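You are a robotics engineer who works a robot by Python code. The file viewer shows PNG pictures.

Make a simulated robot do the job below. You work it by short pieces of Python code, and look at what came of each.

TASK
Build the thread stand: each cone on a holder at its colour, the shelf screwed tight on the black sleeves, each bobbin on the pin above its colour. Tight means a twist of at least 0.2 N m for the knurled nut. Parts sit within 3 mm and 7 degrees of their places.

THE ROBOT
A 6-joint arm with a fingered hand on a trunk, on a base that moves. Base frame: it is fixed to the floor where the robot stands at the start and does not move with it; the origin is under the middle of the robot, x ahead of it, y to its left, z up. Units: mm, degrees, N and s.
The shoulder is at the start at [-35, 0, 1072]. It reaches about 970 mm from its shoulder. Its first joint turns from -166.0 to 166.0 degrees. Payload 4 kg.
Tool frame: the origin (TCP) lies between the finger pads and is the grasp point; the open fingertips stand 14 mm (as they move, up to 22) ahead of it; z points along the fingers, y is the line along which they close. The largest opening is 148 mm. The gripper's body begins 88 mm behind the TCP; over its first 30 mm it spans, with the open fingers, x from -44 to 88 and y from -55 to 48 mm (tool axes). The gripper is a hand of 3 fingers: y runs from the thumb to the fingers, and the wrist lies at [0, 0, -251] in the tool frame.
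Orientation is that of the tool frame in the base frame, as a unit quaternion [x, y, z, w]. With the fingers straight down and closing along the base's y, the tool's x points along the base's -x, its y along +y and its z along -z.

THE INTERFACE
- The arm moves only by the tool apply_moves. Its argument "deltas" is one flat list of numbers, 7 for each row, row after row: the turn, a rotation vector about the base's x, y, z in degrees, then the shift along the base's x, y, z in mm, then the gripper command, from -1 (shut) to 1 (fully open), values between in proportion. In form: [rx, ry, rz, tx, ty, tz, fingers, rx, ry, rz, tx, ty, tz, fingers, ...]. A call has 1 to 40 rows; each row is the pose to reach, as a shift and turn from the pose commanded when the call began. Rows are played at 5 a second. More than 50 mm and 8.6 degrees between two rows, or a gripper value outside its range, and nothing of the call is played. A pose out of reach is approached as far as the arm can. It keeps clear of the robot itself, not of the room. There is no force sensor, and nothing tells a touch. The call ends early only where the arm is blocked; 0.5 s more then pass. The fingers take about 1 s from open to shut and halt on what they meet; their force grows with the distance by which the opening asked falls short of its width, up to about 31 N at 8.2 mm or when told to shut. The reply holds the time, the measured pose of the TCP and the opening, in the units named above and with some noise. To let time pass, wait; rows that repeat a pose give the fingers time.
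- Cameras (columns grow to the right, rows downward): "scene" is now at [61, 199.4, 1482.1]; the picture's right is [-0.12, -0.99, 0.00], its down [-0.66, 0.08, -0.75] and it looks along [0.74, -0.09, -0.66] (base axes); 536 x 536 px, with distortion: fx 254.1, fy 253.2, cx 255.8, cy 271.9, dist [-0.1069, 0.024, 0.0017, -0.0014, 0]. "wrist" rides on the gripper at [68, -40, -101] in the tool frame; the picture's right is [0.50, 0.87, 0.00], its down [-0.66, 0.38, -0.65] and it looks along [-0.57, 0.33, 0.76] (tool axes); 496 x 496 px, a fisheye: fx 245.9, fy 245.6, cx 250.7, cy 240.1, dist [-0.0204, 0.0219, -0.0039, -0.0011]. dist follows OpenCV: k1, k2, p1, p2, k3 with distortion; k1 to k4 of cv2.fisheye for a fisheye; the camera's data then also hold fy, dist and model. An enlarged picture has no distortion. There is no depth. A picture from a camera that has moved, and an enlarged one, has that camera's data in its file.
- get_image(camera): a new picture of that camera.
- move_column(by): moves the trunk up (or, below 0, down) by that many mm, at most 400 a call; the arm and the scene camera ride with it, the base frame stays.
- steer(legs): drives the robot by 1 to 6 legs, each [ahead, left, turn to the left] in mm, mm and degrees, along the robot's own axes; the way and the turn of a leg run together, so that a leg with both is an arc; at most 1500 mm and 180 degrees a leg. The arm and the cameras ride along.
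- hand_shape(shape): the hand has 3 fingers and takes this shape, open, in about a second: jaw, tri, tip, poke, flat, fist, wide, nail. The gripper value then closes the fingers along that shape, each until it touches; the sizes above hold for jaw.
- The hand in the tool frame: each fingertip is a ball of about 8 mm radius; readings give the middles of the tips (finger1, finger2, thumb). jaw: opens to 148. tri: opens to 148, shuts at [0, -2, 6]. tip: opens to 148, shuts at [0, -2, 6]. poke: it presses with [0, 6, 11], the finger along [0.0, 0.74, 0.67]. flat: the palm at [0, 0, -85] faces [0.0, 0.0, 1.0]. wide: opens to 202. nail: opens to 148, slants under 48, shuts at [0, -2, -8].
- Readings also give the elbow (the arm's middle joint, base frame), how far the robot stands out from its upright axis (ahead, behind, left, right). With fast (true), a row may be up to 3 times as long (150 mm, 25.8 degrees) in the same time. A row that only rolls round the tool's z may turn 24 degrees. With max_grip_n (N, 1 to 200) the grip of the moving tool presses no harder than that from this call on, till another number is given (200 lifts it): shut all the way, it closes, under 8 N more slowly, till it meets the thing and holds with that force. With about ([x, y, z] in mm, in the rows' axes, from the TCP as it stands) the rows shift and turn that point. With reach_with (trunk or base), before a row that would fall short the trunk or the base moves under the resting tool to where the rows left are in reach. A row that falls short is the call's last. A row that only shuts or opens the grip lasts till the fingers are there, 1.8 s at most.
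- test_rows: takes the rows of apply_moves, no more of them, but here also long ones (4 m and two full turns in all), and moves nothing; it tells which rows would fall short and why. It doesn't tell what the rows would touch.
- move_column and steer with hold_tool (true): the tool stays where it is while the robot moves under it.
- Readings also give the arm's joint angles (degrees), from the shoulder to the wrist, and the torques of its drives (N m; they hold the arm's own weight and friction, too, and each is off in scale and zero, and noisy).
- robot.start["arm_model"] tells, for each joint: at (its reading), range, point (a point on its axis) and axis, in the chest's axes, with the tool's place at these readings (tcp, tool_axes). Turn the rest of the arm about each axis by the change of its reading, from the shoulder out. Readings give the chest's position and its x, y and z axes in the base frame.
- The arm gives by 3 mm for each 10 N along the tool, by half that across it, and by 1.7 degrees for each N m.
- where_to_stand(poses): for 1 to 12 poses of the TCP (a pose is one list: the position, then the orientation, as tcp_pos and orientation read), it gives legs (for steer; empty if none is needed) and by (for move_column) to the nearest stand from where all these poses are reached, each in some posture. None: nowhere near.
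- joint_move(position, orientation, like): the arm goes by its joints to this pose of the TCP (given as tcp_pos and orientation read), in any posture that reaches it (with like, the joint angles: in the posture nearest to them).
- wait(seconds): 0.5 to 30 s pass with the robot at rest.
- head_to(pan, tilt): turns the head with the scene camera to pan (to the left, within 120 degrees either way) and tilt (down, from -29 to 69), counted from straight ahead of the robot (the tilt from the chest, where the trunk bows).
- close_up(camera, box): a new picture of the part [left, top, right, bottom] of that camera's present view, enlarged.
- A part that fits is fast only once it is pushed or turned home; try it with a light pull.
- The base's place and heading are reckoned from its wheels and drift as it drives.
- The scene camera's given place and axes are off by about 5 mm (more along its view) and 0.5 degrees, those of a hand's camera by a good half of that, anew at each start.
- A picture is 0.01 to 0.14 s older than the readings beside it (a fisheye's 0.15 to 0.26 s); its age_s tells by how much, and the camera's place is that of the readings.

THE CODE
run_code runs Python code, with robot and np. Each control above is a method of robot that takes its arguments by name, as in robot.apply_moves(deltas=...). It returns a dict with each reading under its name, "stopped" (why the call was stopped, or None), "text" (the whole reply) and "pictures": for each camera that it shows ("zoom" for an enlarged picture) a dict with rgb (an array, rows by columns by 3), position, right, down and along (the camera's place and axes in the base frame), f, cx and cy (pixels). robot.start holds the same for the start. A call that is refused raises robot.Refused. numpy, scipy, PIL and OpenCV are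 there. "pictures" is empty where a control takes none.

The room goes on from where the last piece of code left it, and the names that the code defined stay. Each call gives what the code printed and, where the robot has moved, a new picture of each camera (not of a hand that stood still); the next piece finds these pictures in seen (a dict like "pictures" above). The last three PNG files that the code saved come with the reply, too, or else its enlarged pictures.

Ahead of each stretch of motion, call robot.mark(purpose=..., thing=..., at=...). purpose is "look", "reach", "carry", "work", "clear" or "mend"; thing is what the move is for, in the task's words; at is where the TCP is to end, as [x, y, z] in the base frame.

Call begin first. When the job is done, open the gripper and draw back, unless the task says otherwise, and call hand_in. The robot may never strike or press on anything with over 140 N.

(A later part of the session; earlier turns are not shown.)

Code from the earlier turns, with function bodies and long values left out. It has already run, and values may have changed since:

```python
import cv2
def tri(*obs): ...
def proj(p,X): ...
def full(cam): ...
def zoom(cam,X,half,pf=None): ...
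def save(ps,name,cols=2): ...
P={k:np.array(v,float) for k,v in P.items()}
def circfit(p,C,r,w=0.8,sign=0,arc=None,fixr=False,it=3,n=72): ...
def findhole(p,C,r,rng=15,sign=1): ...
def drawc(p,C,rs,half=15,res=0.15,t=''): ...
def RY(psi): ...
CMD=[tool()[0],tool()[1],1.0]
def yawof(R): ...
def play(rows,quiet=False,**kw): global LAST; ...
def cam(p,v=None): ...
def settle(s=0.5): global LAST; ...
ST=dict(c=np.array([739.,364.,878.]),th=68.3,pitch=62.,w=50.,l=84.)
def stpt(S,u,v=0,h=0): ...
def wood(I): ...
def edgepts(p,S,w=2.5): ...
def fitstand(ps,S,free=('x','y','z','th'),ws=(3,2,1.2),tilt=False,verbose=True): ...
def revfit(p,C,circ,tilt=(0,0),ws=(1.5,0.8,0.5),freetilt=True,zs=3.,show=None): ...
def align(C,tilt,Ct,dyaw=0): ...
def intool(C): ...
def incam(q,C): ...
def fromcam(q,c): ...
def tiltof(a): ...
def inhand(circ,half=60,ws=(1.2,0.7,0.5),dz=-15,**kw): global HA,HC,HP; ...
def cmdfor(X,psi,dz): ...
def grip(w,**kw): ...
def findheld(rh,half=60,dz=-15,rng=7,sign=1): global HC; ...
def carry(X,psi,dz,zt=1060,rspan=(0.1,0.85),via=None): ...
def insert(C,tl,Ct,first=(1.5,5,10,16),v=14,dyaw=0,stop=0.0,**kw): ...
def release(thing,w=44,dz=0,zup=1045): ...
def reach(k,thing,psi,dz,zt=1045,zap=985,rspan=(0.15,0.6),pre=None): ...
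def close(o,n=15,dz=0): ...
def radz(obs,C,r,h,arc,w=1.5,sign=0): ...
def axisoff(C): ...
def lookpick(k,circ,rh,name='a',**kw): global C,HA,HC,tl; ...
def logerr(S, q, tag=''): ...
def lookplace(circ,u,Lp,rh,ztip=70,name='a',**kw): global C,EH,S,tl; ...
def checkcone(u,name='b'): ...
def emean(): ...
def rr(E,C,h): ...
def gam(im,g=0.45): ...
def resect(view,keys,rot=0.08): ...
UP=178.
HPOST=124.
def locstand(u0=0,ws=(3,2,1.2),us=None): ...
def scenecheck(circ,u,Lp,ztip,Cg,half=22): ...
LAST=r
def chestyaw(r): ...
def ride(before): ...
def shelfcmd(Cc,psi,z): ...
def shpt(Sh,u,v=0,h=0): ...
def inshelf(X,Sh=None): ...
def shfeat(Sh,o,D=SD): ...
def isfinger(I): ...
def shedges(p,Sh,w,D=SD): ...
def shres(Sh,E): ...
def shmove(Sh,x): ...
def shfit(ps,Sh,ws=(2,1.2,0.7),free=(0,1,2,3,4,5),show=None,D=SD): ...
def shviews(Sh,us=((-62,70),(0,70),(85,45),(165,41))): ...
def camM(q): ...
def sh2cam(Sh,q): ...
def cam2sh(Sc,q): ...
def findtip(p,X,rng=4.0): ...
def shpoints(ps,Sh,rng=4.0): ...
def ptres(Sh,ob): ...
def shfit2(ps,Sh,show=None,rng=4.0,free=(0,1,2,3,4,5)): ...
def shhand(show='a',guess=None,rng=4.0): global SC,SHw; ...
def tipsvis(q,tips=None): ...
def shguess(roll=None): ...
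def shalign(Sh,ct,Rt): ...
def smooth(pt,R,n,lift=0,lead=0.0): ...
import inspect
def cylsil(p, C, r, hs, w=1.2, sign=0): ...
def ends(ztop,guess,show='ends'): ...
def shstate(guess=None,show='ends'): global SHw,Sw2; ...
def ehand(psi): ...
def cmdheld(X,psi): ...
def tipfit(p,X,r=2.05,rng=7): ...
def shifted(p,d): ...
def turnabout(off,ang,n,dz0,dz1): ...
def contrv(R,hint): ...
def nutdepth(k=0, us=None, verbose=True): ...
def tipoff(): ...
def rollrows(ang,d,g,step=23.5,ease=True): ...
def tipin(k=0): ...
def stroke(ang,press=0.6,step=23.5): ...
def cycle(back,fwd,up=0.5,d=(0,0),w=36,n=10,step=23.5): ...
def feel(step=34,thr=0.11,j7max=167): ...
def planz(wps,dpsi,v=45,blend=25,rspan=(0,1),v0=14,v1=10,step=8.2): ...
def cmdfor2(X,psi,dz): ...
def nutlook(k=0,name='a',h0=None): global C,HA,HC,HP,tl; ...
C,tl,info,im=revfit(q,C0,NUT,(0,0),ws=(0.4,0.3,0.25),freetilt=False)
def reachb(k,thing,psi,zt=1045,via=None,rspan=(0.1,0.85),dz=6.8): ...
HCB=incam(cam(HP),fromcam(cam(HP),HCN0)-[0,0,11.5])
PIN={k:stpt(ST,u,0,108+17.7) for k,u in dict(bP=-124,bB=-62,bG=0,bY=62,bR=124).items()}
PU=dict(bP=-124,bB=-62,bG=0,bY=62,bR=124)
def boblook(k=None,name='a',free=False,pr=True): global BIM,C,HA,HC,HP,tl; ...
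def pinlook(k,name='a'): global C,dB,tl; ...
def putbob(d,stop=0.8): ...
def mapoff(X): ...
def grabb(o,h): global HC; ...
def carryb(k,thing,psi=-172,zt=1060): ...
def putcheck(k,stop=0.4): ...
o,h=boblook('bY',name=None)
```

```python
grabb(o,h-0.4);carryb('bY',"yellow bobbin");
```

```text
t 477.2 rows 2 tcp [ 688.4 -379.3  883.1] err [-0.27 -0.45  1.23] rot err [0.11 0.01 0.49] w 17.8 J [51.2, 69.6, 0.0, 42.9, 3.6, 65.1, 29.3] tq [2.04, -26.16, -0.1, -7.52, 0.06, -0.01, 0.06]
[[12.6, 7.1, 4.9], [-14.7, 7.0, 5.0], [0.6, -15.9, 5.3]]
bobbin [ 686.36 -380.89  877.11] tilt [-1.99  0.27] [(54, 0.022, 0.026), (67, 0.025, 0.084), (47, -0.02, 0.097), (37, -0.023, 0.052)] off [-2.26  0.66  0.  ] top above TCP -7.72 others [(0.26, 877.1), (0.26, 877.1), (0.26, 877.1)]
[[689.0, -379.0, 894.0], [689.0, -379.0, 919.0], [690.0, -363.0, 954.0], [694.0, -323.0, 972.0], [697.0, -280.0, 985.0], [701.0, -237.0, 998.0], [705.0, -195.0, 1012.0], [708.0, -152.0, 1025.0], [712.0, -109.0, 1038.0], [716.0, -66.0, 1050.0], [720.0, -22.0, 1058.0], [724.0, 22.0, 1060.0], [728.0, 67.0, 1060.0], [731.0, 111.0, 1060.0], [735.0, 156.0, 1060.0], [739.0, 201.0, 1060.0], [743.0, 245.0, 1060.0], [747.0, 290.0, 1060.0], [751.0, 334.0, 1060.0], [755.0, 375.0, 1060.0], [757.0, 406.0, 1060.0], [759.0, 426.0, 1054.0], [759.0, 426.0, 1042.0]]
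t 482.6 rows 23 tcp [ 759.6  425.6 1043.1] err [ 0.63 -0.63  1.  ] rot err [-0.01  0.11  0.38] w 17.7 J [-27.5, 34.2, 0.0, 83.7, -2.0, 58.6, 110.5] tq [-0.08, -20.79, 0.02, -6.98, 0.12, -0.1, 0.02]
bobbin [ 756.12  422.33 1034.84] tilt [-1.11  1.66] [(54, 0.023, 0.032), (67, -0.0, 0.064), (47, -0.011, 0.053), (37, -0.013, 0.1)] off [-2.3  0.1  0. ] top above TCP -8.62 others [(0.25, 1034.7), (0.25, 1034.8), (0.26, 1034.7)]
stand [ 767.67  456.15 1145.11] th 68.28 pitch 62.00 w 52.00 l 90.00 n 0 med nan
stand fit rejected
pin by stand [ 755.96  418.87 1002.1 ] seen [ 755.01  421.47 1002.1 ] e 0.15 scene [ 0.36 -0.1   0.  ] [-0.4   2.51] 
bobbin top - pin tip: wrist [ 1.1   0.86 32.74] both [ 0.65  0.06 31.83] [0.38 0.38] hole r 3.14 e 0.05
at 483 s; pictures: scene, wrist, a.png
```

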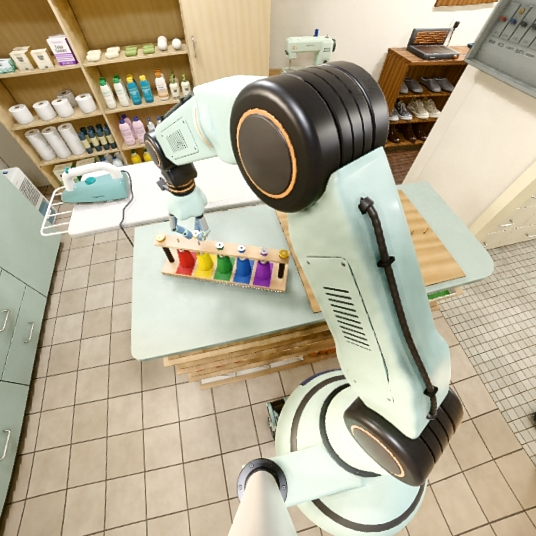

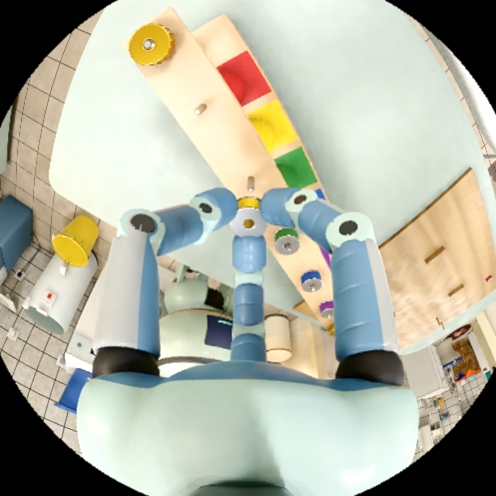

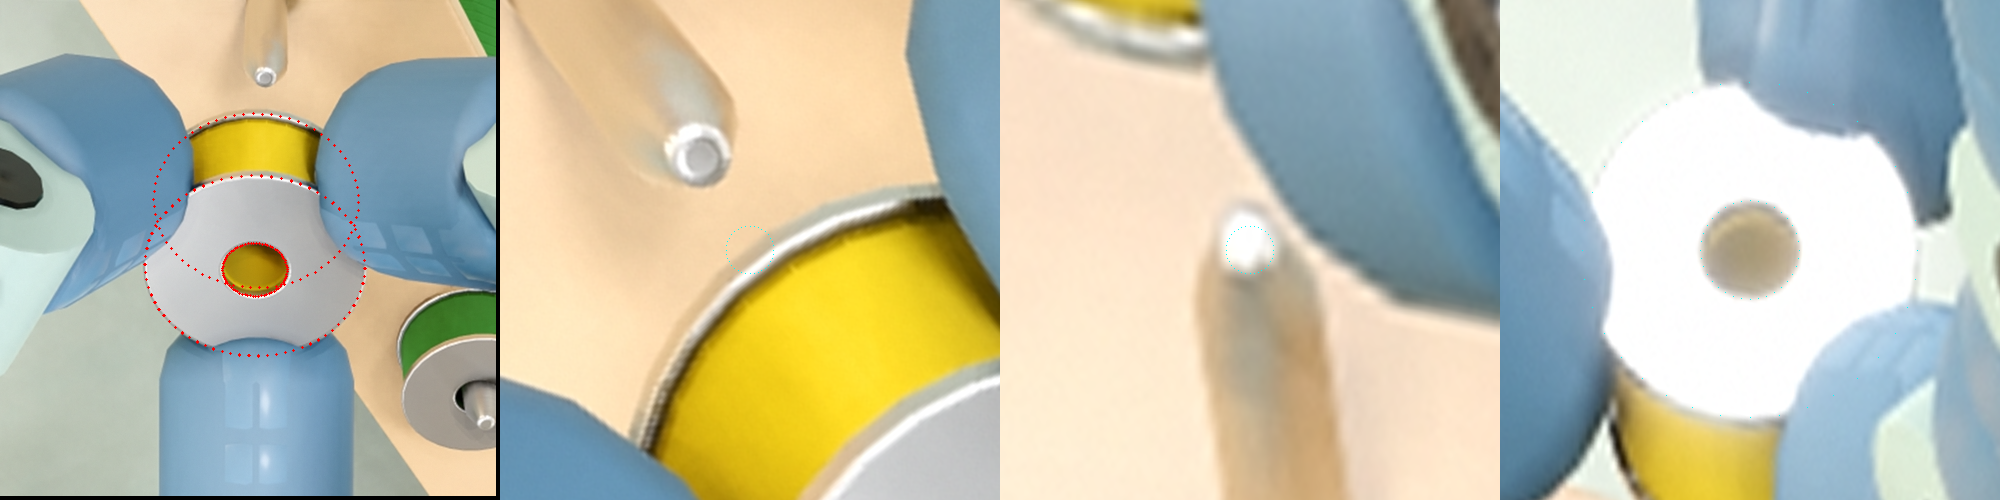

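```python
src=inspect.getsource(pinlook).replace("def pinlook(k,name='a'):","def pinlook(k,name='a',hint=None):").replace("T0,s1=findtip(pw,Tw+(pw['position']-Tw)*[1,1,0]*0.02,4.5)","T0,s1=findtip(pw,Tw+(pw['position']-Tw)*[1,1,0]*0.045,3.2) if hint is None else findtip(pw,np.array([*hint,Tw[2]]),1.5)")
exec(src)
pinlook('bY',hint=(758.8,423.55));
```

```text
bobbin [ 756.15  422.37 1034.9 ] tilt [-1.24  1.42] [(54, 0.031, 0.034), (67, -0.008, 0.064), (47, -0.014, 0.037), (37, 0.006, 0.073)] off [-2.27  0.14  0.  ] top above TCP -8.56 others [(0.21, 1034.9), (0.21, 1034.9), (0.21, 1034.8)]
stand [734.83 365.73 877.24] th 68.28 pitch 62.00 w 52.00 l 90.00 n 189 med 0.051
pin by stand [ 758.08  423.62 1002.94] seen [ 759.45  423.84 1002.94] e 0.08 scene [ 0.36 -0.11  0.  ] [-0.41  2.52] 
bobbin top - pin tip: wrist [-3.29 -1.47 31.95] both [-1.69 -0.46 34.54] [0.18 0.18] hole r 3.14 e 0.05
at 483 s; pictures: a.png
```

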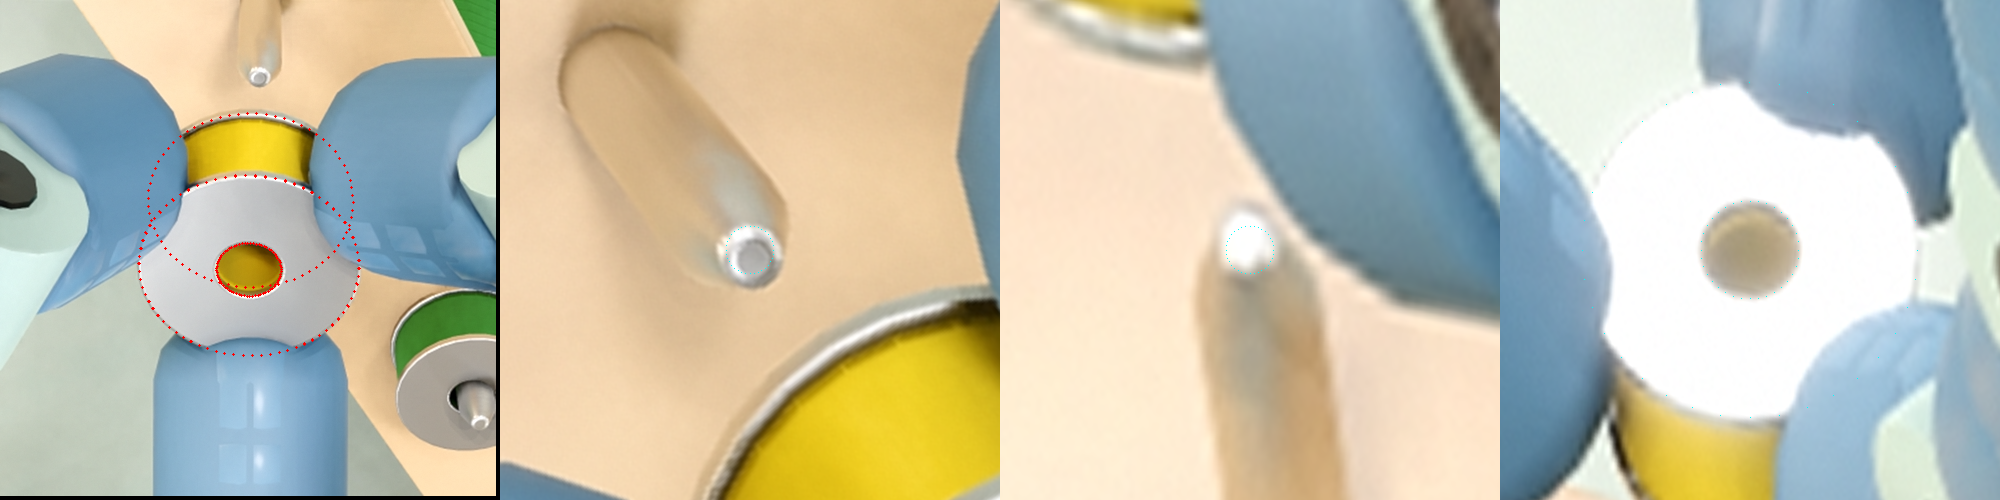

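```python
putcheck('bY')
qR=RY(-172).as_quat().tolist()
print(robot.where_to_stand(poses=[[942,-282,884]+qR,[942,-282,935]+qR]))
print(robot.where_to_stand(poses=[[942,-282,884]+qR,[782,484,1042]+qR]))
```

```text
t 484.9 rows 8 tcp [ 762.4  425.6 1002.4] err [ 1.64 -1.14  0.14] rot err [0.11 0.01 0.49] w 17.7 J [-27.3, 37.3, 0.0, 85.1, -2.1, 53.9, 110.5] tq [0.01, -21.35, -0.11, -7.16, -0.01, -0.12, 0.06]
bobbin [757.98 423.99 995.25] tilt [-1.07  1.17] [(54, 0.017, 0.024), (67, 0.004, 0.048), (47, -0.011, 0.036), (37, -0.029, 0.099)] off [-1.84  0.52  0.  ] top above TCP -7.78 others [(0.21, 995.3), (0.21, 995.2), (0.21, 995.3)]
[0.08, -20.94, -0.1, -7.0, 0.06, -0.04, 0.06]
{'stopped': None, 'text': 'legs: [[1200.0, -525.0, 0.0], [0.0, 0.0, 15.0]]\nby: 0.0', 'legs': [[1200.0, -525.0, 0.0], [0.0, 0.0, 15.0]], 'by': 0.0, 'pictures': {}}
{'stopped': None, 'text': 'legs: None\nby: None', 'legs': None, 'by': None, 'pictures': {}}
at 485 s; pictures: scene, wrist, a.png
```

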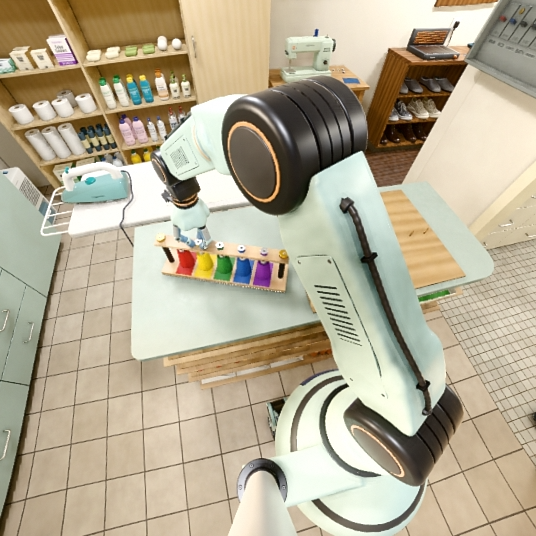

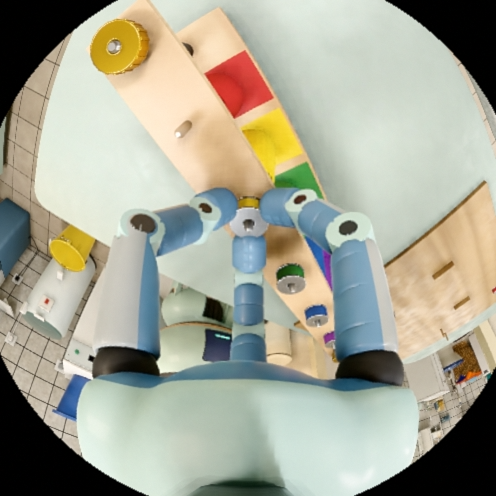

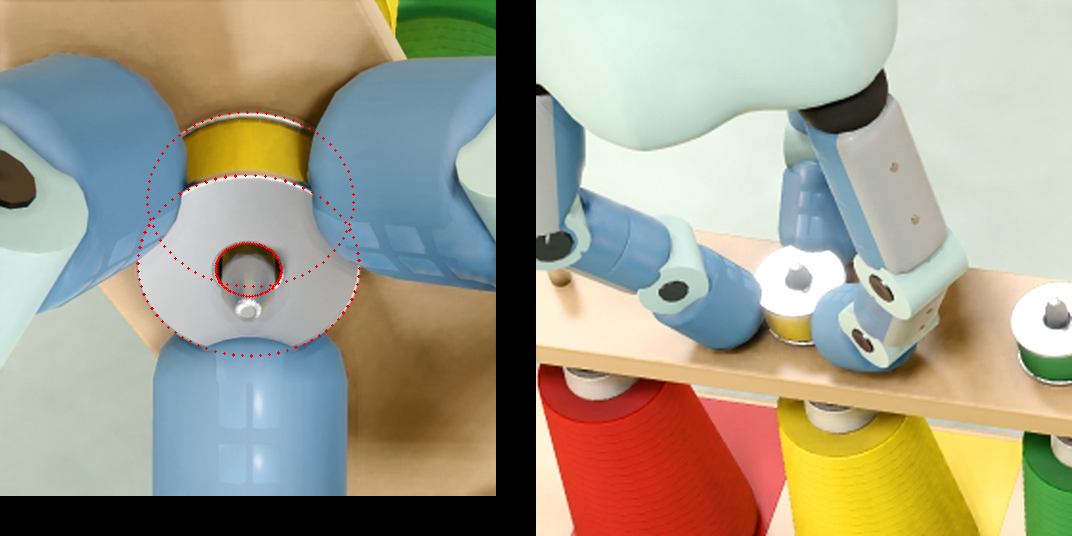

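```python
release("yellow bobbin",40)
c=CMD[0].copy()
robot.mark(purpose="reach",thing="red bobbin",at=[942.0,-282.0,883.0])
r=play(planz([[c[0],c[1],1052],[c[0]+20,c[1]-140,1052]],0,blend=[25]))
before=dict(LAST)
LAST=robot.steer(legs=[[-1,-302,0]]);print(LAST['stopped'],LAST['robot x, y, heading'],LAST['chest position'],LAST['tcp_pos'])
ride(before);settle()
```

```text
t 488.3 rows 7 tcp [ 782.8  286.3 1051.4] err [ 2.04 -0.44 -0.6 ] rot err [0.11 0.01 0.49] w 40.6 J [-13.0, 29.5, 0.0, 89.9, -0.8, 56.7, 95.4] tq [0.11, -18.72, -0.27, -7.37, -0.02, 0.01, 0.09]
None [256.5, -146.3, 0.1] [220.8, -149.6, 1169.8] [784.8, -24.2, 1050.4]
cmd [ 781.79  -25.67 1052.1 ] tcp [784.8, -24.2, 1050.4] -172.19530503702686 -171.85340104464362
at 492 s; pictures: scene, wrist
```

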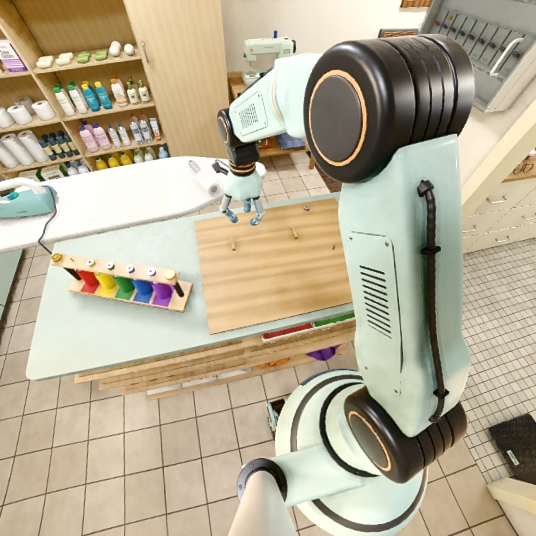

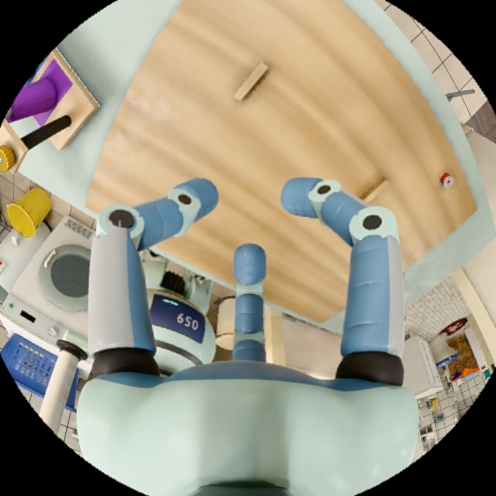

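```python
pfs=full('scene');p=cam(zoom('scene',P['bR'],20,pfs),'s4');H,sc=findhole(p,P['bR'],3.1,22);H1,rh,e=circfit(p,H,3.1,w=0.8,sign=1);H2,r2,e2=circfit(p,H1,10.75,w=1.0)
print(H1,rh,e,r2,e2,H1-P['bR'])
pw=cam(zoom('wrist',H1,30));Hw,sc=findhole(pw,H1,3.1,12);print('wrist',Hw)
save([drawc(p,H1,[rh,10.75],half=25,res=0.125),drawc(pw,Hw,[3.1,10.75],half=25,res=0.125)],'a')
PR0=P['bR'].copy();P['bR']=H1
tg=P['bR']-[3.3,-0.5,0]+[0,0,6.0];c=CMD[0].copy();dpsi=-172-yawof(CMD[1])
u=(c-tg)[:2];u/=np.linalg.norm(u)
rowsR=planz([[*(tg[:2]+u*70),985],[tg[0],tg[1],925],tg],dpsi,blend=[50,22])
tr=robot.test_rows(deltas=[float(x) for x in rowsR.ravel()]);print(tr['text'][:500],tg,len(rowsR))
```

```text
[ 945.51 -287.26  878.58] 2.9960166825060397 0.08805607413703176 11.001754526115517 0.09560307497531717 [-0.39 -5.21  0.  ]
wrist [ 942.38 -286.64  878.58]
every row is in reach
fingertips at the last pose, as now bent (base frame): [[970.0, -295.0, 877.0], [923.0, -302.0, 878.0], [940.0, -257.0, 878.0]] [ 942.21 -286.76  884.58] 11
at 492 s; pictures: scene, wrist, a.png
```

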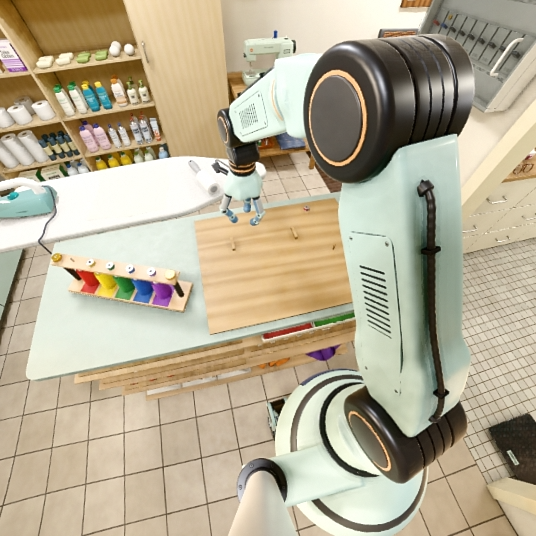

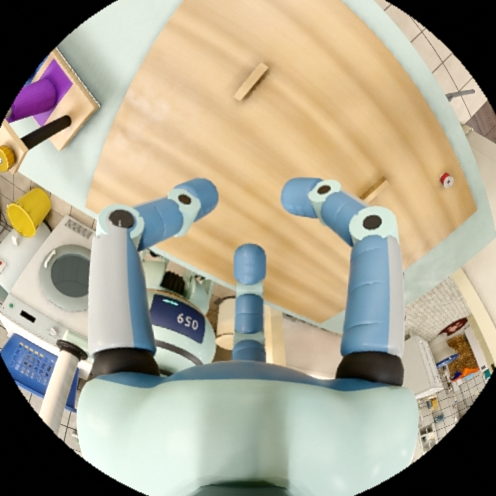

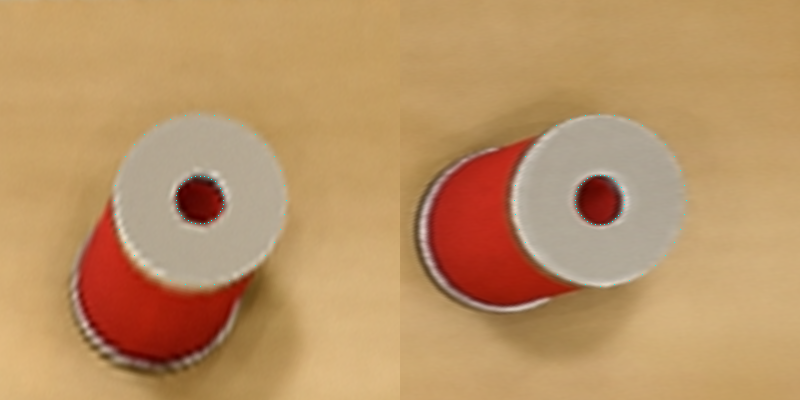

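```python
tg=tg+[-1,0,2.5]
robot.mark(purpose="reach",thing="red bobbin",at=(tg-[0,0,4]).tolist())
r=play(planz([[*(tg[:2]+u*70),985],[tg[0],tg[1],927],tg],dpsi,blend=[50,22]),max_grip_n=9);settle()
HC=HCB+np.array([0,-2.6,3.0]);o,h=boblook('bR')
```

```text
t 494.5 rows 11 tcp [ 943.5 -284.9  885.1] err [ 2.29  1.86 -1.98] rot err [0.34 0.02 0.02] w 40.6 J [11.4, 71.3, 0.0, 36.1, 1.1, 68.8, 70.2] tq [0.77, -26.69, 0.03, -7.25, 0.02, -0.08, 0.09]
bobbin [ 942.69 -286.25  876.26] tilt [0. 0.] [(54, 0.022, 0.023), (67, 0.004, 0.026), (47, 0.013, 0.033), (37, -0.232, 0.232)] off [-0.13 -0.07 -0.  ] top above TCP -9.67 others [(0.32, 876.3), (0.32, 876.3), (0.32, 876.3)]
at 495 s; pictures: scene, wrist, a.png
```

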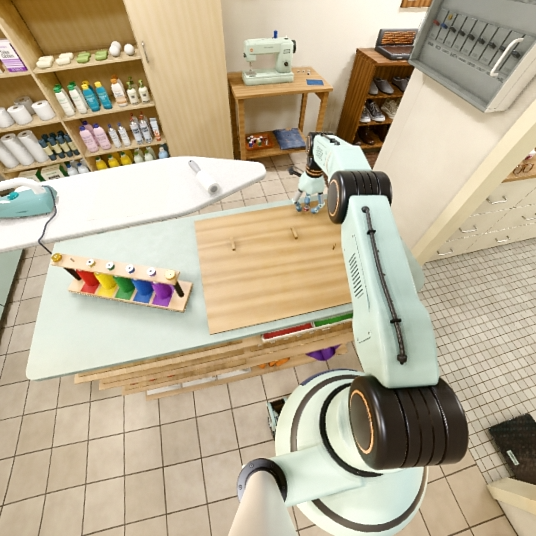

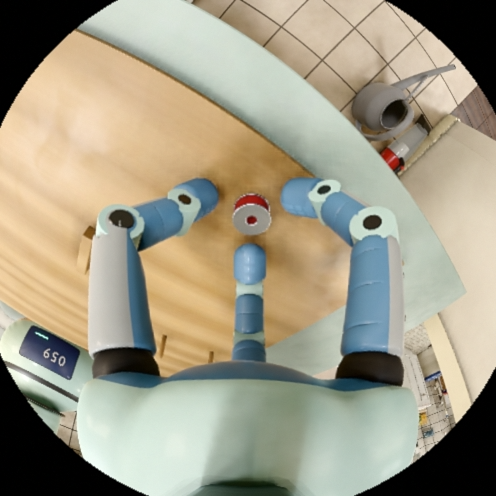

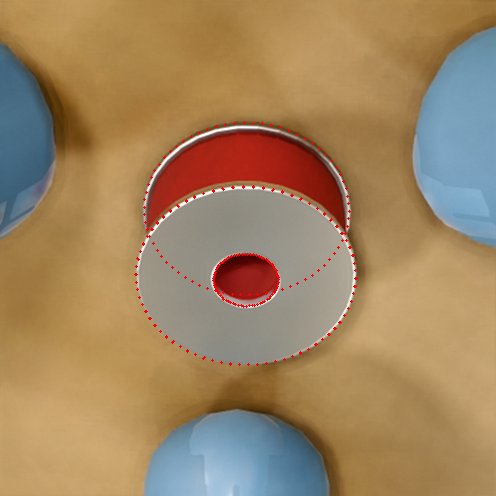

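```python
grabb(o,h-0.2)
robot.mark(purpose="carry",thing="red bobbin",at=[782.0,484.0,1002.0])
c=CMD[0].copy()
rows=planz([[c[0],c[1],935],[880,-170,1010],[800,60,1068],[790,140,1068]],60,blend=[25,60,40],v0=7,rspan=(0.1,0.95))
tr=robot.test_rows(deltas=[float(x) for x in rows.ravel()]);print(tr['text'][:200]);assert tr['text'].startswith('every')
r=play(rows)
before=dict(LAST)
LAST=robot.steer(legs=[[-3,262,0]]);print(LAST['stopped'],LAST['robot x, y, heading'],LAST['chest position'],LAST['tcp_pos'])
ride(before);settle()
o,h=boblook(free=True,name=None)
pfs=full('scene');sz=[zoom('scene',stpt(ST,u,30),24,pfs) for u in (-110,0,110)]
ims=[]
for p in sz:
    q=cam(p,'s4');im=p['rgb'].copy()
    for i in range(-2,3):
        for su in (-1,1):
            a,b=proj(q,stpt(ST,i*62+su*26,45));cv2.circle(im,(int(a),int(b)),4,(255,0,0),1)
    ims.append(im)
save([BIM]+ims,'a',4)
```

```text
t 496.6 rows 2 tcp [ 944.  -283.9  884.2] err [ 2.92  2.93 -0.31] rot err [0.34 0.02 0.15] w 16.0 J [11.4, 71.4, 0.0, 36.1, 1.0, 68.6, 70.3] tq [0.98, -26.17, -0.24, -7.83, 0.09, -0.02, 0.05]
[[14.4, 7.6, 5.5], [-15.9, 8.3, 4.8], [-0.4, -14.4, 4.9]]
bobbin [ 941.4  -289.01  875.73] tilt [-0.35  1.15] [(54, 0.03, 0.031), (67, 0.028, 0.09), (47, -0.012, 0.062), (37, -0.033, 0.043)] off [-2.06 -1.9  -0.01] top above TCP -8.11 others [(0.24, 875.7), (0.36, 876.5), (0.38, 876.6)]
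every row is in reach
fingertips at the last pose, as now bent (base frame): [[804.0, 152.0, 1061.0], [794.0, 124.0, 1062.0], [779.0, 147.0, 1062.0]]
t 500.5 rows 15 tcp [ 795.   142.4 1066.7] err [ 5.   2.4 -1.3] rot err [0.16 0.38 0.24] w 16.9 J [-28.3, 39.7, 0.0, 69.4, -1.9, 67.7, 50.9] tq [0.43, -22.39, -0.1, -7.21, 0.14, -0.1, 0.01]
None [254.6, 113.7, -0.1] [218.5, 115.1, 1169.6] [794.0, 399.7, 1066.0]
cmd [ 789.83  398.84 1067.7 ] tcp [794.0, 399.7, 1066.0] -112.4078174098688 -112.17442076113059
bobbin [ 796.02  392.52 1057.62] tilt [-1.08  0.76] [(54, 0.032, 0.035), (67, 0.012, 0.047), (47, -0.081, 0.13), (37, -0.006, 0.053)] off [ 1.13 -3.92 -0.  ] top above TCP -10.04 others [(0.28, 1057.6), (0.28, 1057.6), (0.28, 1057.6)]
at 504 s; pictures: scene, wrist
```

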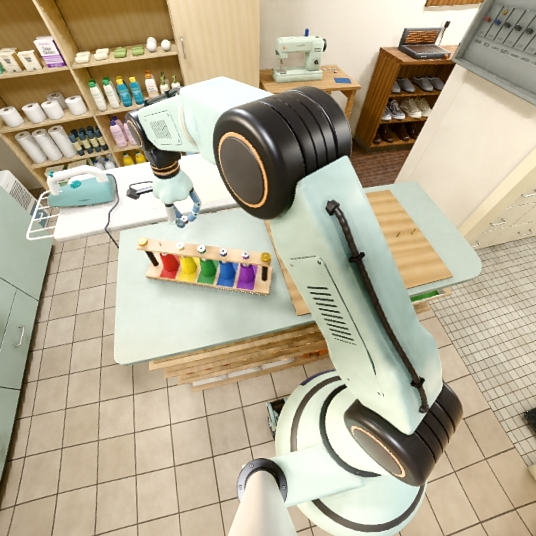

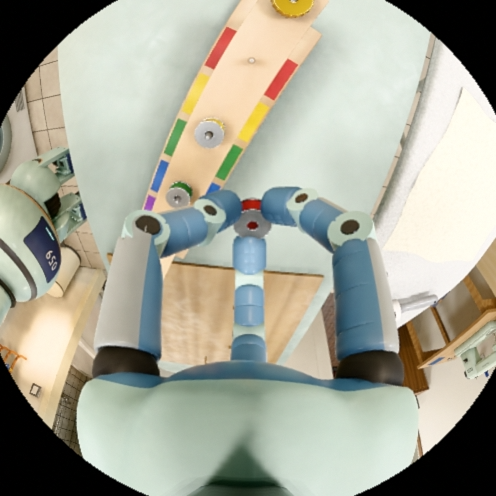

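```python
def refind(ps,S0,rng=12):
    best=(0,None)
    for dx in np.arange(-rng,rng+1,3):
        for dy in np.arange(-rng,rng+1,3):
            G=dict(S0);G['c']=S0['c']+[dx,dy,0];n=sum(len(edgepts(p,G,2.2)) for p in ps)
            if n>best[0]: best=(n,G)
    return best[1]
qs=[cam(p,'s4') for p in sz]
G=refind(qs,ST);S2=fitstand(qs,G,ws=(2.2,2,1.5,1.2),free=('x','y','th'))
ST0=dict(ST);ST=dict(S2);ST['c']=S2['c']+[0.15,0.5,0]
PIN={k:stpt(ST,u,0,125.7) for k,u in PU.items()};PT=[stpt(ST,-UP,0,HPOST),stpt(ST,UP,0,HPOST)];print(PIN['bR'])
pfw=full('wrist');q=cam(pfw);Tg=PIN['bR']+[-3,-4,0];pw=cam(zoom('wrist',Tg,24,pfw));T,s=findtip(pw,Tg,9);print('pin in wrist',T,'bobbin',C)
save([drawc(pw,T,[1.0,2.5],half=20,res=0.08),sz[2]],'c')
```

```text
stand [738.5  364.63 876.4 ] th 68.28 pitch 62.00 w 52.00 l 90.00 n 280 med 0.123
[ 784.53  480.33 1002.1 ]
pin in wrist [ 782.41  480.97 1002.1 ] bobbin [ 796.02  392.52 1057.62]
at 504 s; pictures: c.png
```

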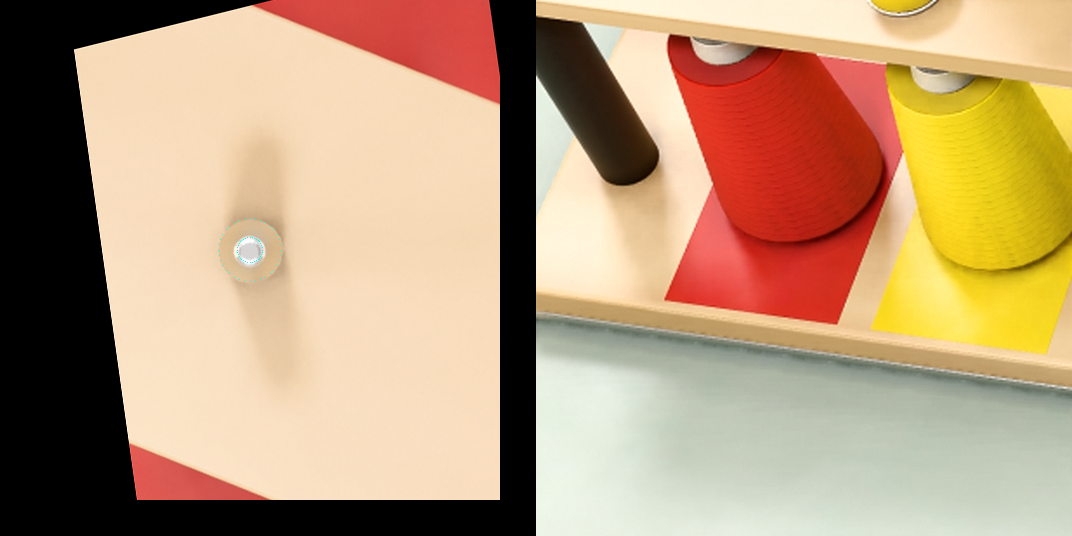

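```python
c=CMD[0].copy();tg=c+[-13.4,87.3,-23.2]
r=play(planz([[tg[0],tg[1],c[2]-6],tg],0,blend=[16],v0=10));settle()
pinlook('bR');
```

```text
t 505.8 rows 5 tcp [ 779.2  487.1 1044.5] err [2.77 0.96 0.  ] rot err [-0.1   0.35  0.23] w 17.0 J [-35.7, 47.1, 0.0, 59.7, -2.3, 70.1, 58.4] tq [0.34, -23.8, -0.17, -7.39, 0.09, -0.11, 0.04]
bobbin [ 782.83  481.08 1034.83] tilt [-0.72  0.46] [(54, 0.039, 0.039), (67, 0.018, 0.038), (47, -0.08, 0.134), (37, -0.017, 0.087)] off [ 1.2  -3.98 -0.01] top above TCP -10.03 others [(0.31, 1034.9), (0.31, 1034.9), (0.32, 1034.8)]
stand [736.06 365.93 877.88] th 68.28 pitch 62.00 w 52.00 l 90.00 n 141 med 0.032
pin by stand [ 782.25  481.43 1003.58] seen [ 785.03  481.48 1003.58] e 0.13 scene [ 0.48 -0.2   0.  ] [-0.53  2.54] 
bobbin top - pin tip: wrist [-2.2  -0.41 31.26] both [-2.08  2.22 35.6 ] [0.77 0.77] hole r 3.17 e 0.03
at 506 s; pictures: scene, wrist, a.png
```

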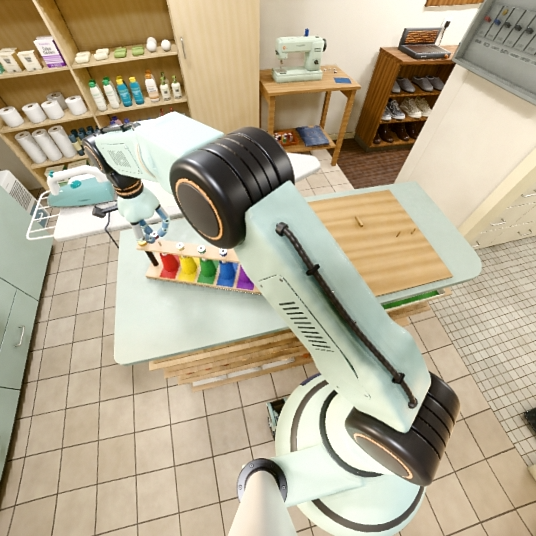

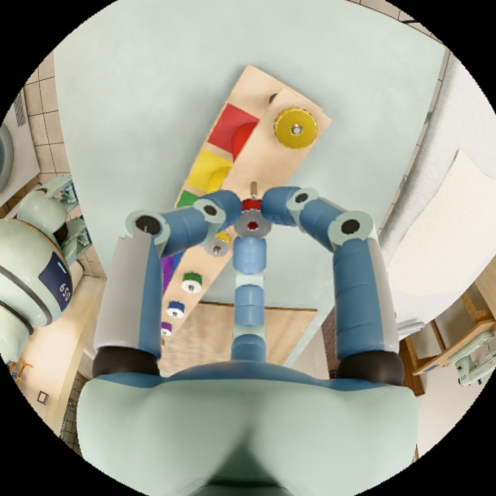

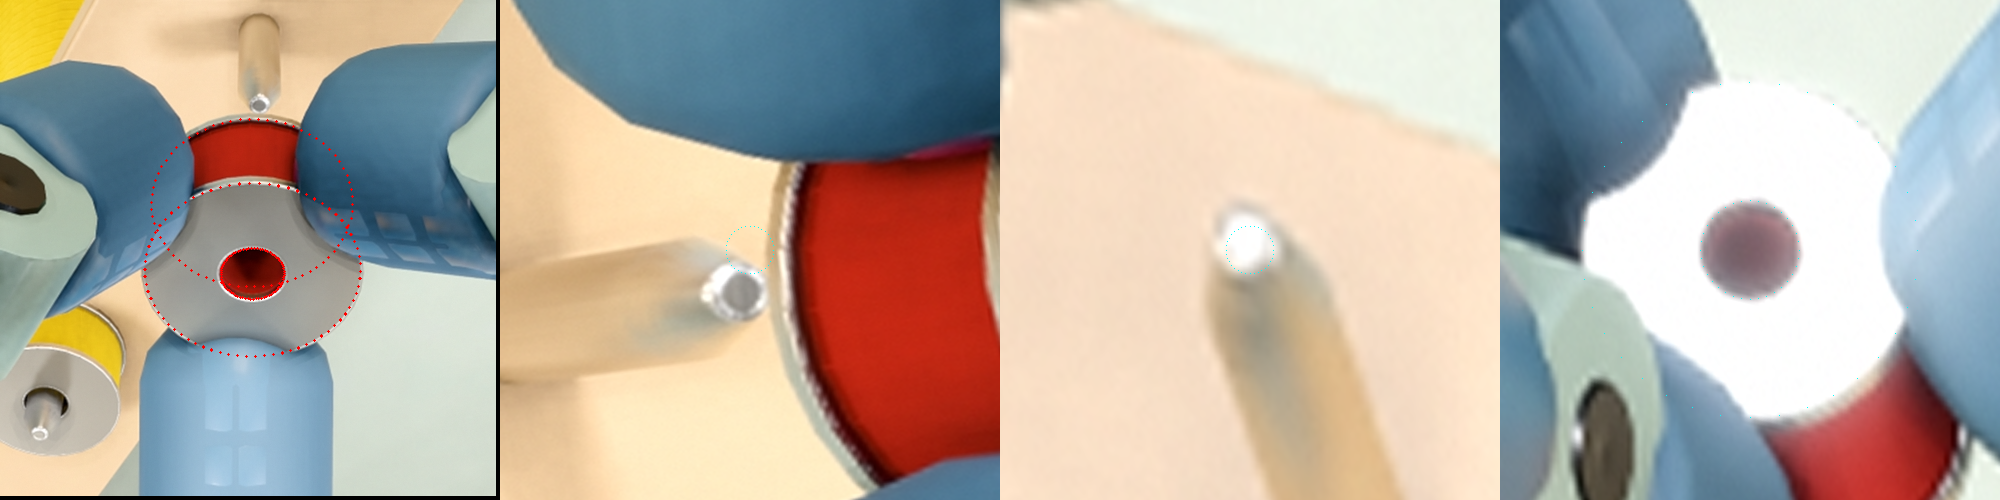

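```python
pfw=full('wrist');pfs=full('scene');T1=np.array([783.32,482.0,1003.58]);pw=cam(zoom('wrist',T1-[0,0,4],24,pfw))
psn=cam(zoom('scene',PIN['bR']+[0,0,18],20,pfs),'s4');T2=PIN['bR']+[0.55,-0.15,0]
N2,_=findhole(psn,C-(T1-T2),3.1,4);N2,r3,e3=circfit(psn,N2,3.1,w=0.6,sign=1)
b,eb=tri((shifted(pw,T2-T1),proj(pw,C)),(psn,proj(psn,N2)));dB=(C-T1,b-T2);print(dB,eb)
save([drawc(pw,T1,[0.95],half=10,res=0.04),drawc(psn,T2,[0.95],half=10,res=0.04),drawc(psn,N2,[r3,10.75],half=16,res=0.064)],'c',3)
```

```text
(array([-0.49, -0.92, 31.25]), array([-0.88,  2.03, 35.16])) [0.03 0.03]
at 506 s; pictures: c.png
```

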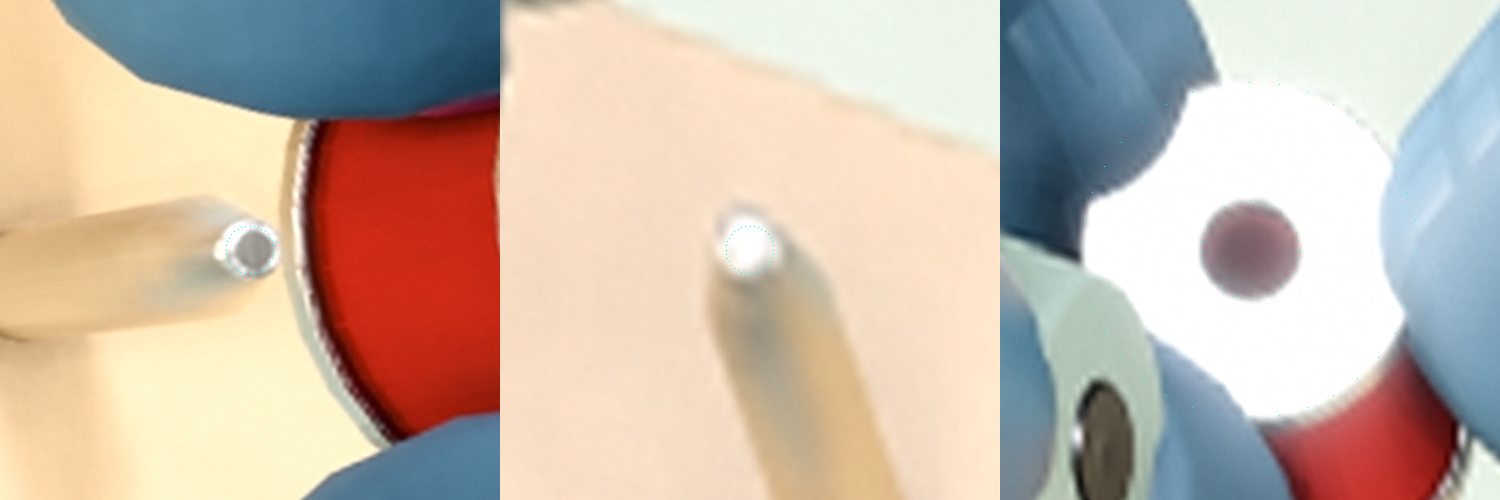

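```python
dB=(dB[0],dB[1]+[0.1,-0.1,0])
putcheck('bR')
```

```text
t 508.1 rows 8 tcp [ 781.1  484.1 1002.6] err [ 3.78 -0.16 -1.44] rot err [-0.1   0.35  0.23] w 17.4 J [-35.3, 49.4, 0.0, 62.2, -2.3, 65.4, 58.2] tq [-0.01, -23.78, -0.09, -7.22, 0.04, -0.09, 0.06]
bobbin [783.25 480.22 995.72] tilt [-2.48  0.54] [(54, -0.003, 0.032), (67, -0.02, 0.056), (47, 0.023, 0.09), (37, 0.003, 0.019)] off [ 0.87 -2.31 -0.01] top above TCP -7.81 others [(0.24, 995.9), (0.24, 995.7), (0.28, 995.9)]
[-0.12, -23.65, -0.26, -7.44, 0.11, -0.02, 0.05]
at 509 s; pictures: scene, wrist, a.png
```

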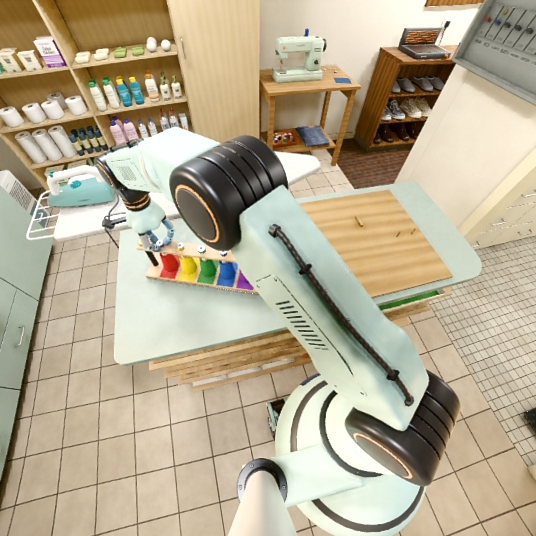

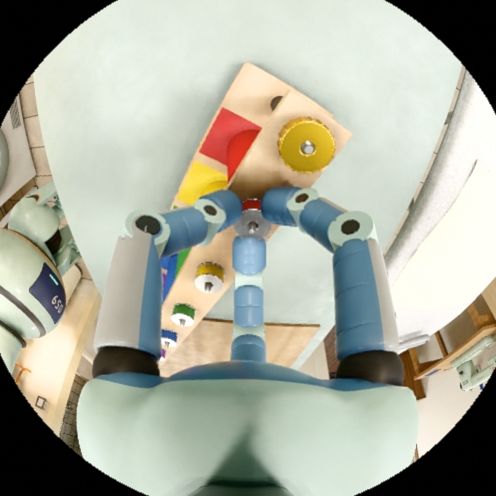

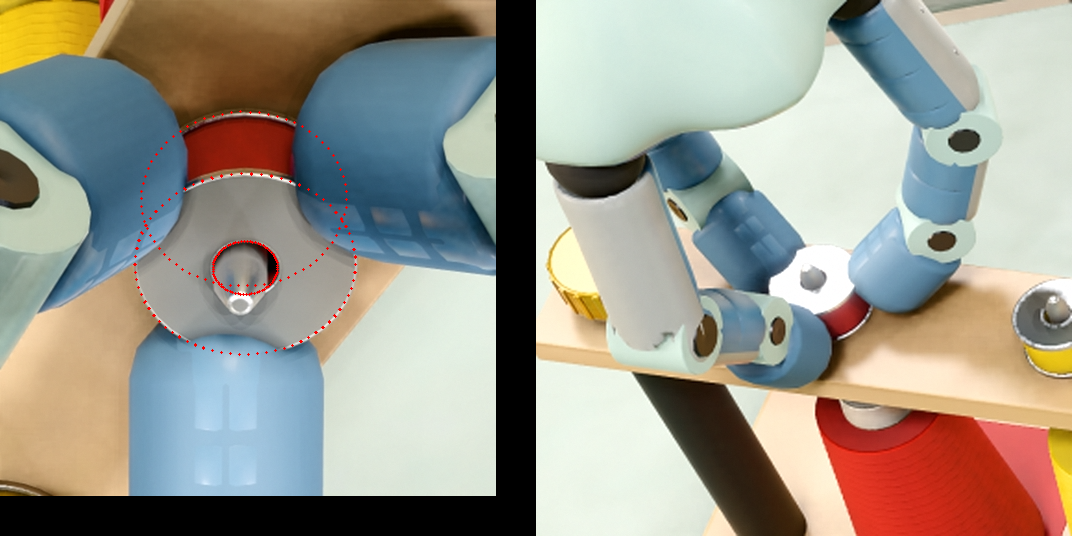

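```python
release("red bobbin",40)
c=CMD[0].copy();tg=np.array([640.,40,1110])
robot.mark(purpose="clear",thing="thread stand",at=tg.tolist())
rows=planz([[c[0],c[1],1085],tg],0,blend=[45])
k0=int(np.argmax(rows[:,5]>60));rows[k0:,6]=np.minimum(1,CMD[2]+(1-CMD[2])*np.arange(1,len(rows)-k0+1)/5)
r=play(rows);settle(1.0)
pfs=full('scene')
save([zoom('scene',stpt(ST,0,0,60),78,pfs)],'whole')
save([zoom('scene',stpt(ST,u,0,60),32,pfs) for u in (140,0,-140)]+[zoom('scene',stpt(ST,u,0,115),20,pfs) for u in (150,31,-150)],'parts',3)
```

```text
t 513.4 rows 15 tcp [ 644.6   40.3 1109.4] err [ 4.6  0.3 -0.6] rot err [0.06 0.32 0.23] w 147.9 J [10.9, 5.8, 0.0, 115.9, 1.0, 54.6, 10.5] tq [0.63, -12.02, 0.04, -6.56, -0.02, -0.02, 0.1]
at 514 s; pictures: scene, wrist, whole.png, parts.png
```

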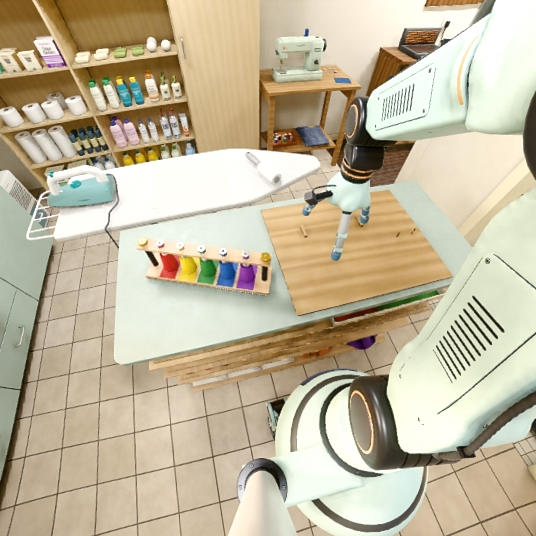

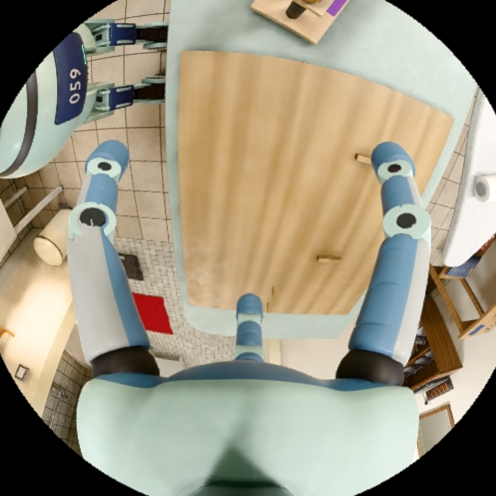

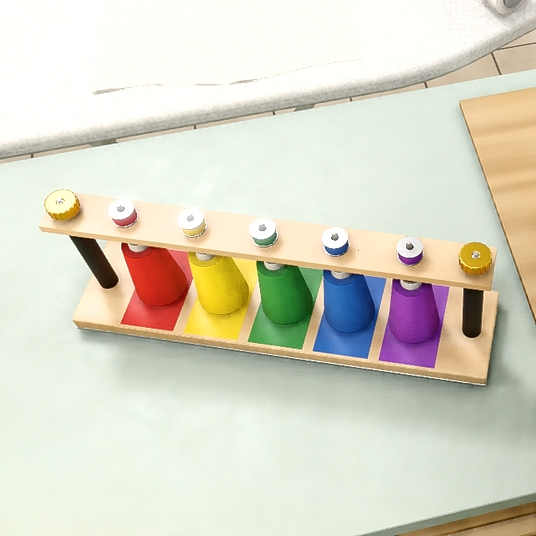

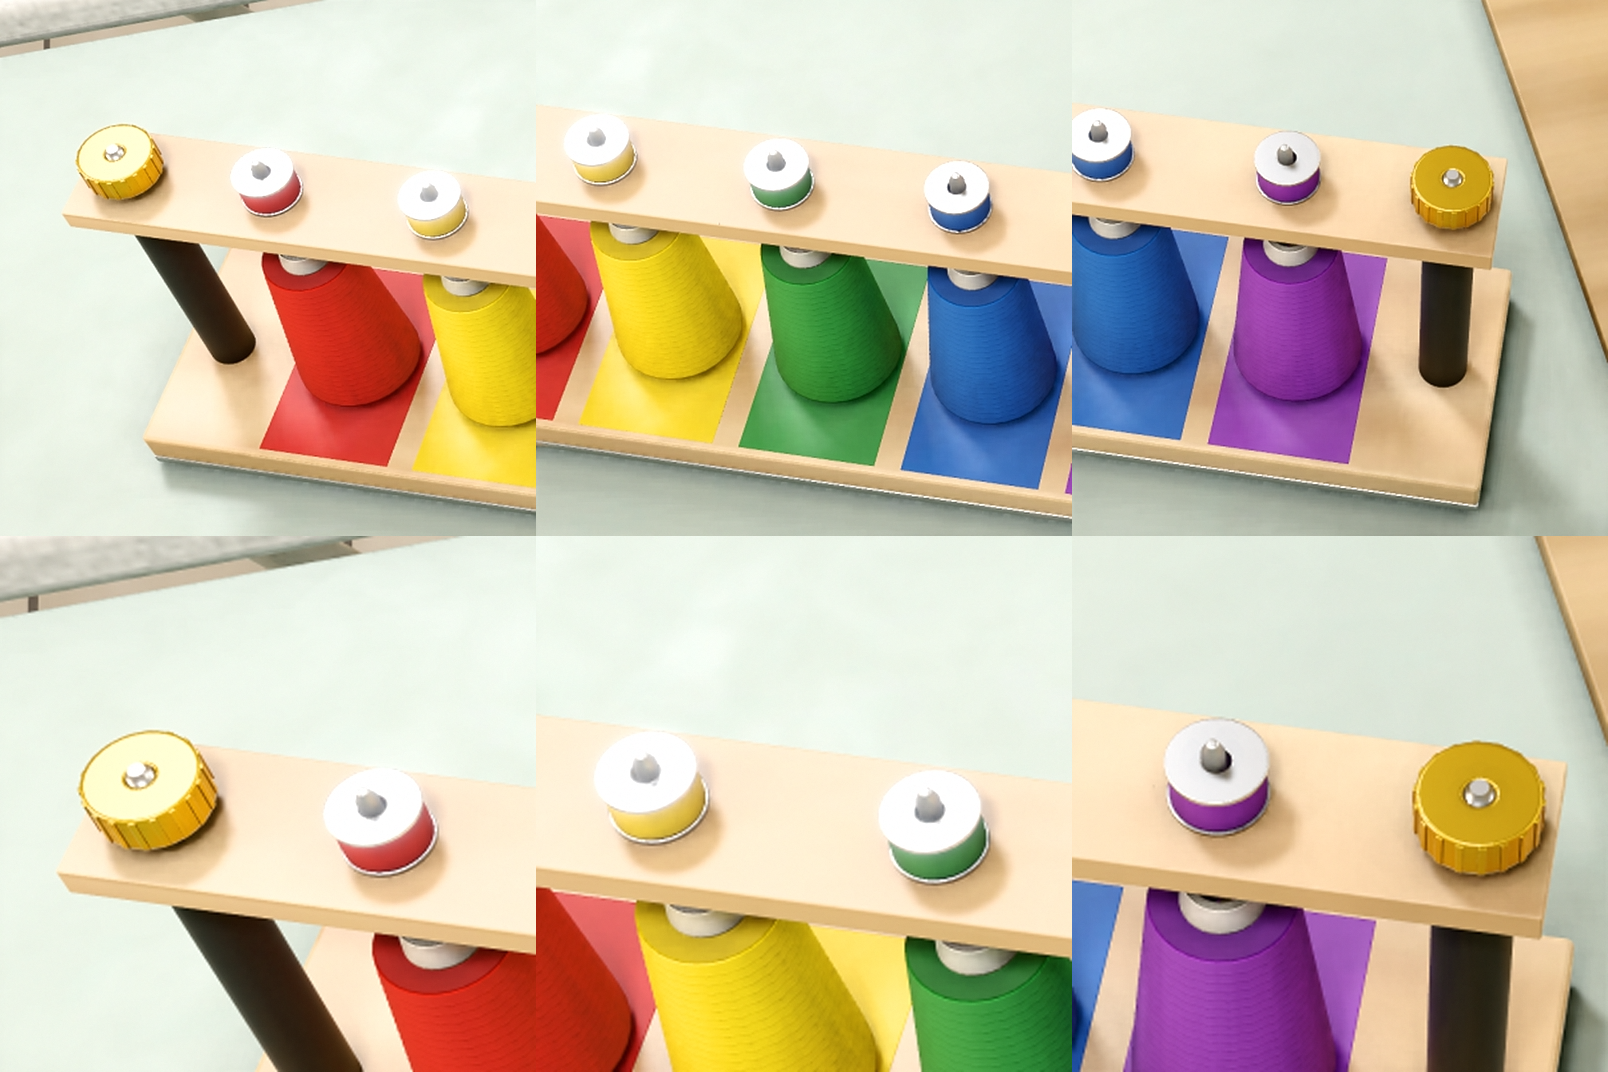

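```python
pfs=full('scene');sz=[cam(zoom('scene',stpt(ST,u,30),24,pfs),'s4') for u in (-110,0,110)]
Sf=fitstand(sz,ST,ws=(2,1.5,1.2),free=('x','y','th'));ims=[]
for k,u,hh,R_ in [(k,u,120,10.8) for k,u in PU.items()]+[('n1',-UP,121.7,12.6),('n2',UP,121.7,12.6)]:
    X=stpt(Sf,u,0,hh);p=cam(zoom('scene',X,20,pfs),'s4');H,r_,e=circfit(p,X,R_,w=1.5,fixr=True)
    print(k,'top centre - seat',(H-X)[:2],'fit %.2f'%e);ims.append(drawc(p,X,[R_],half=20,res=0.18,t=k))
save(ims,'final',7)
```

```text
stand [738.5  364.61 876.4 ] th 68.29 pitch 62.00 w 52.00 l 90.00 n 279 med 0.111
bP top centre - seat [0.41 0.34] fit 0.14
bB top centre - seat [0.38 1.13] fit 0.12
bG top centre - seat [0.18 0.85] fit 0.08
bY top centre - seat [1.03 1.05] fit 0.05
bR top centre - seat [1.08 0.  ] fit 0.10
n1 top centre - seat [0.18 0.24] fit 0.32
n2 top centre - seat [ 0.27 -0.27] fit 0.30
at 514 s; pictures: final.png
```

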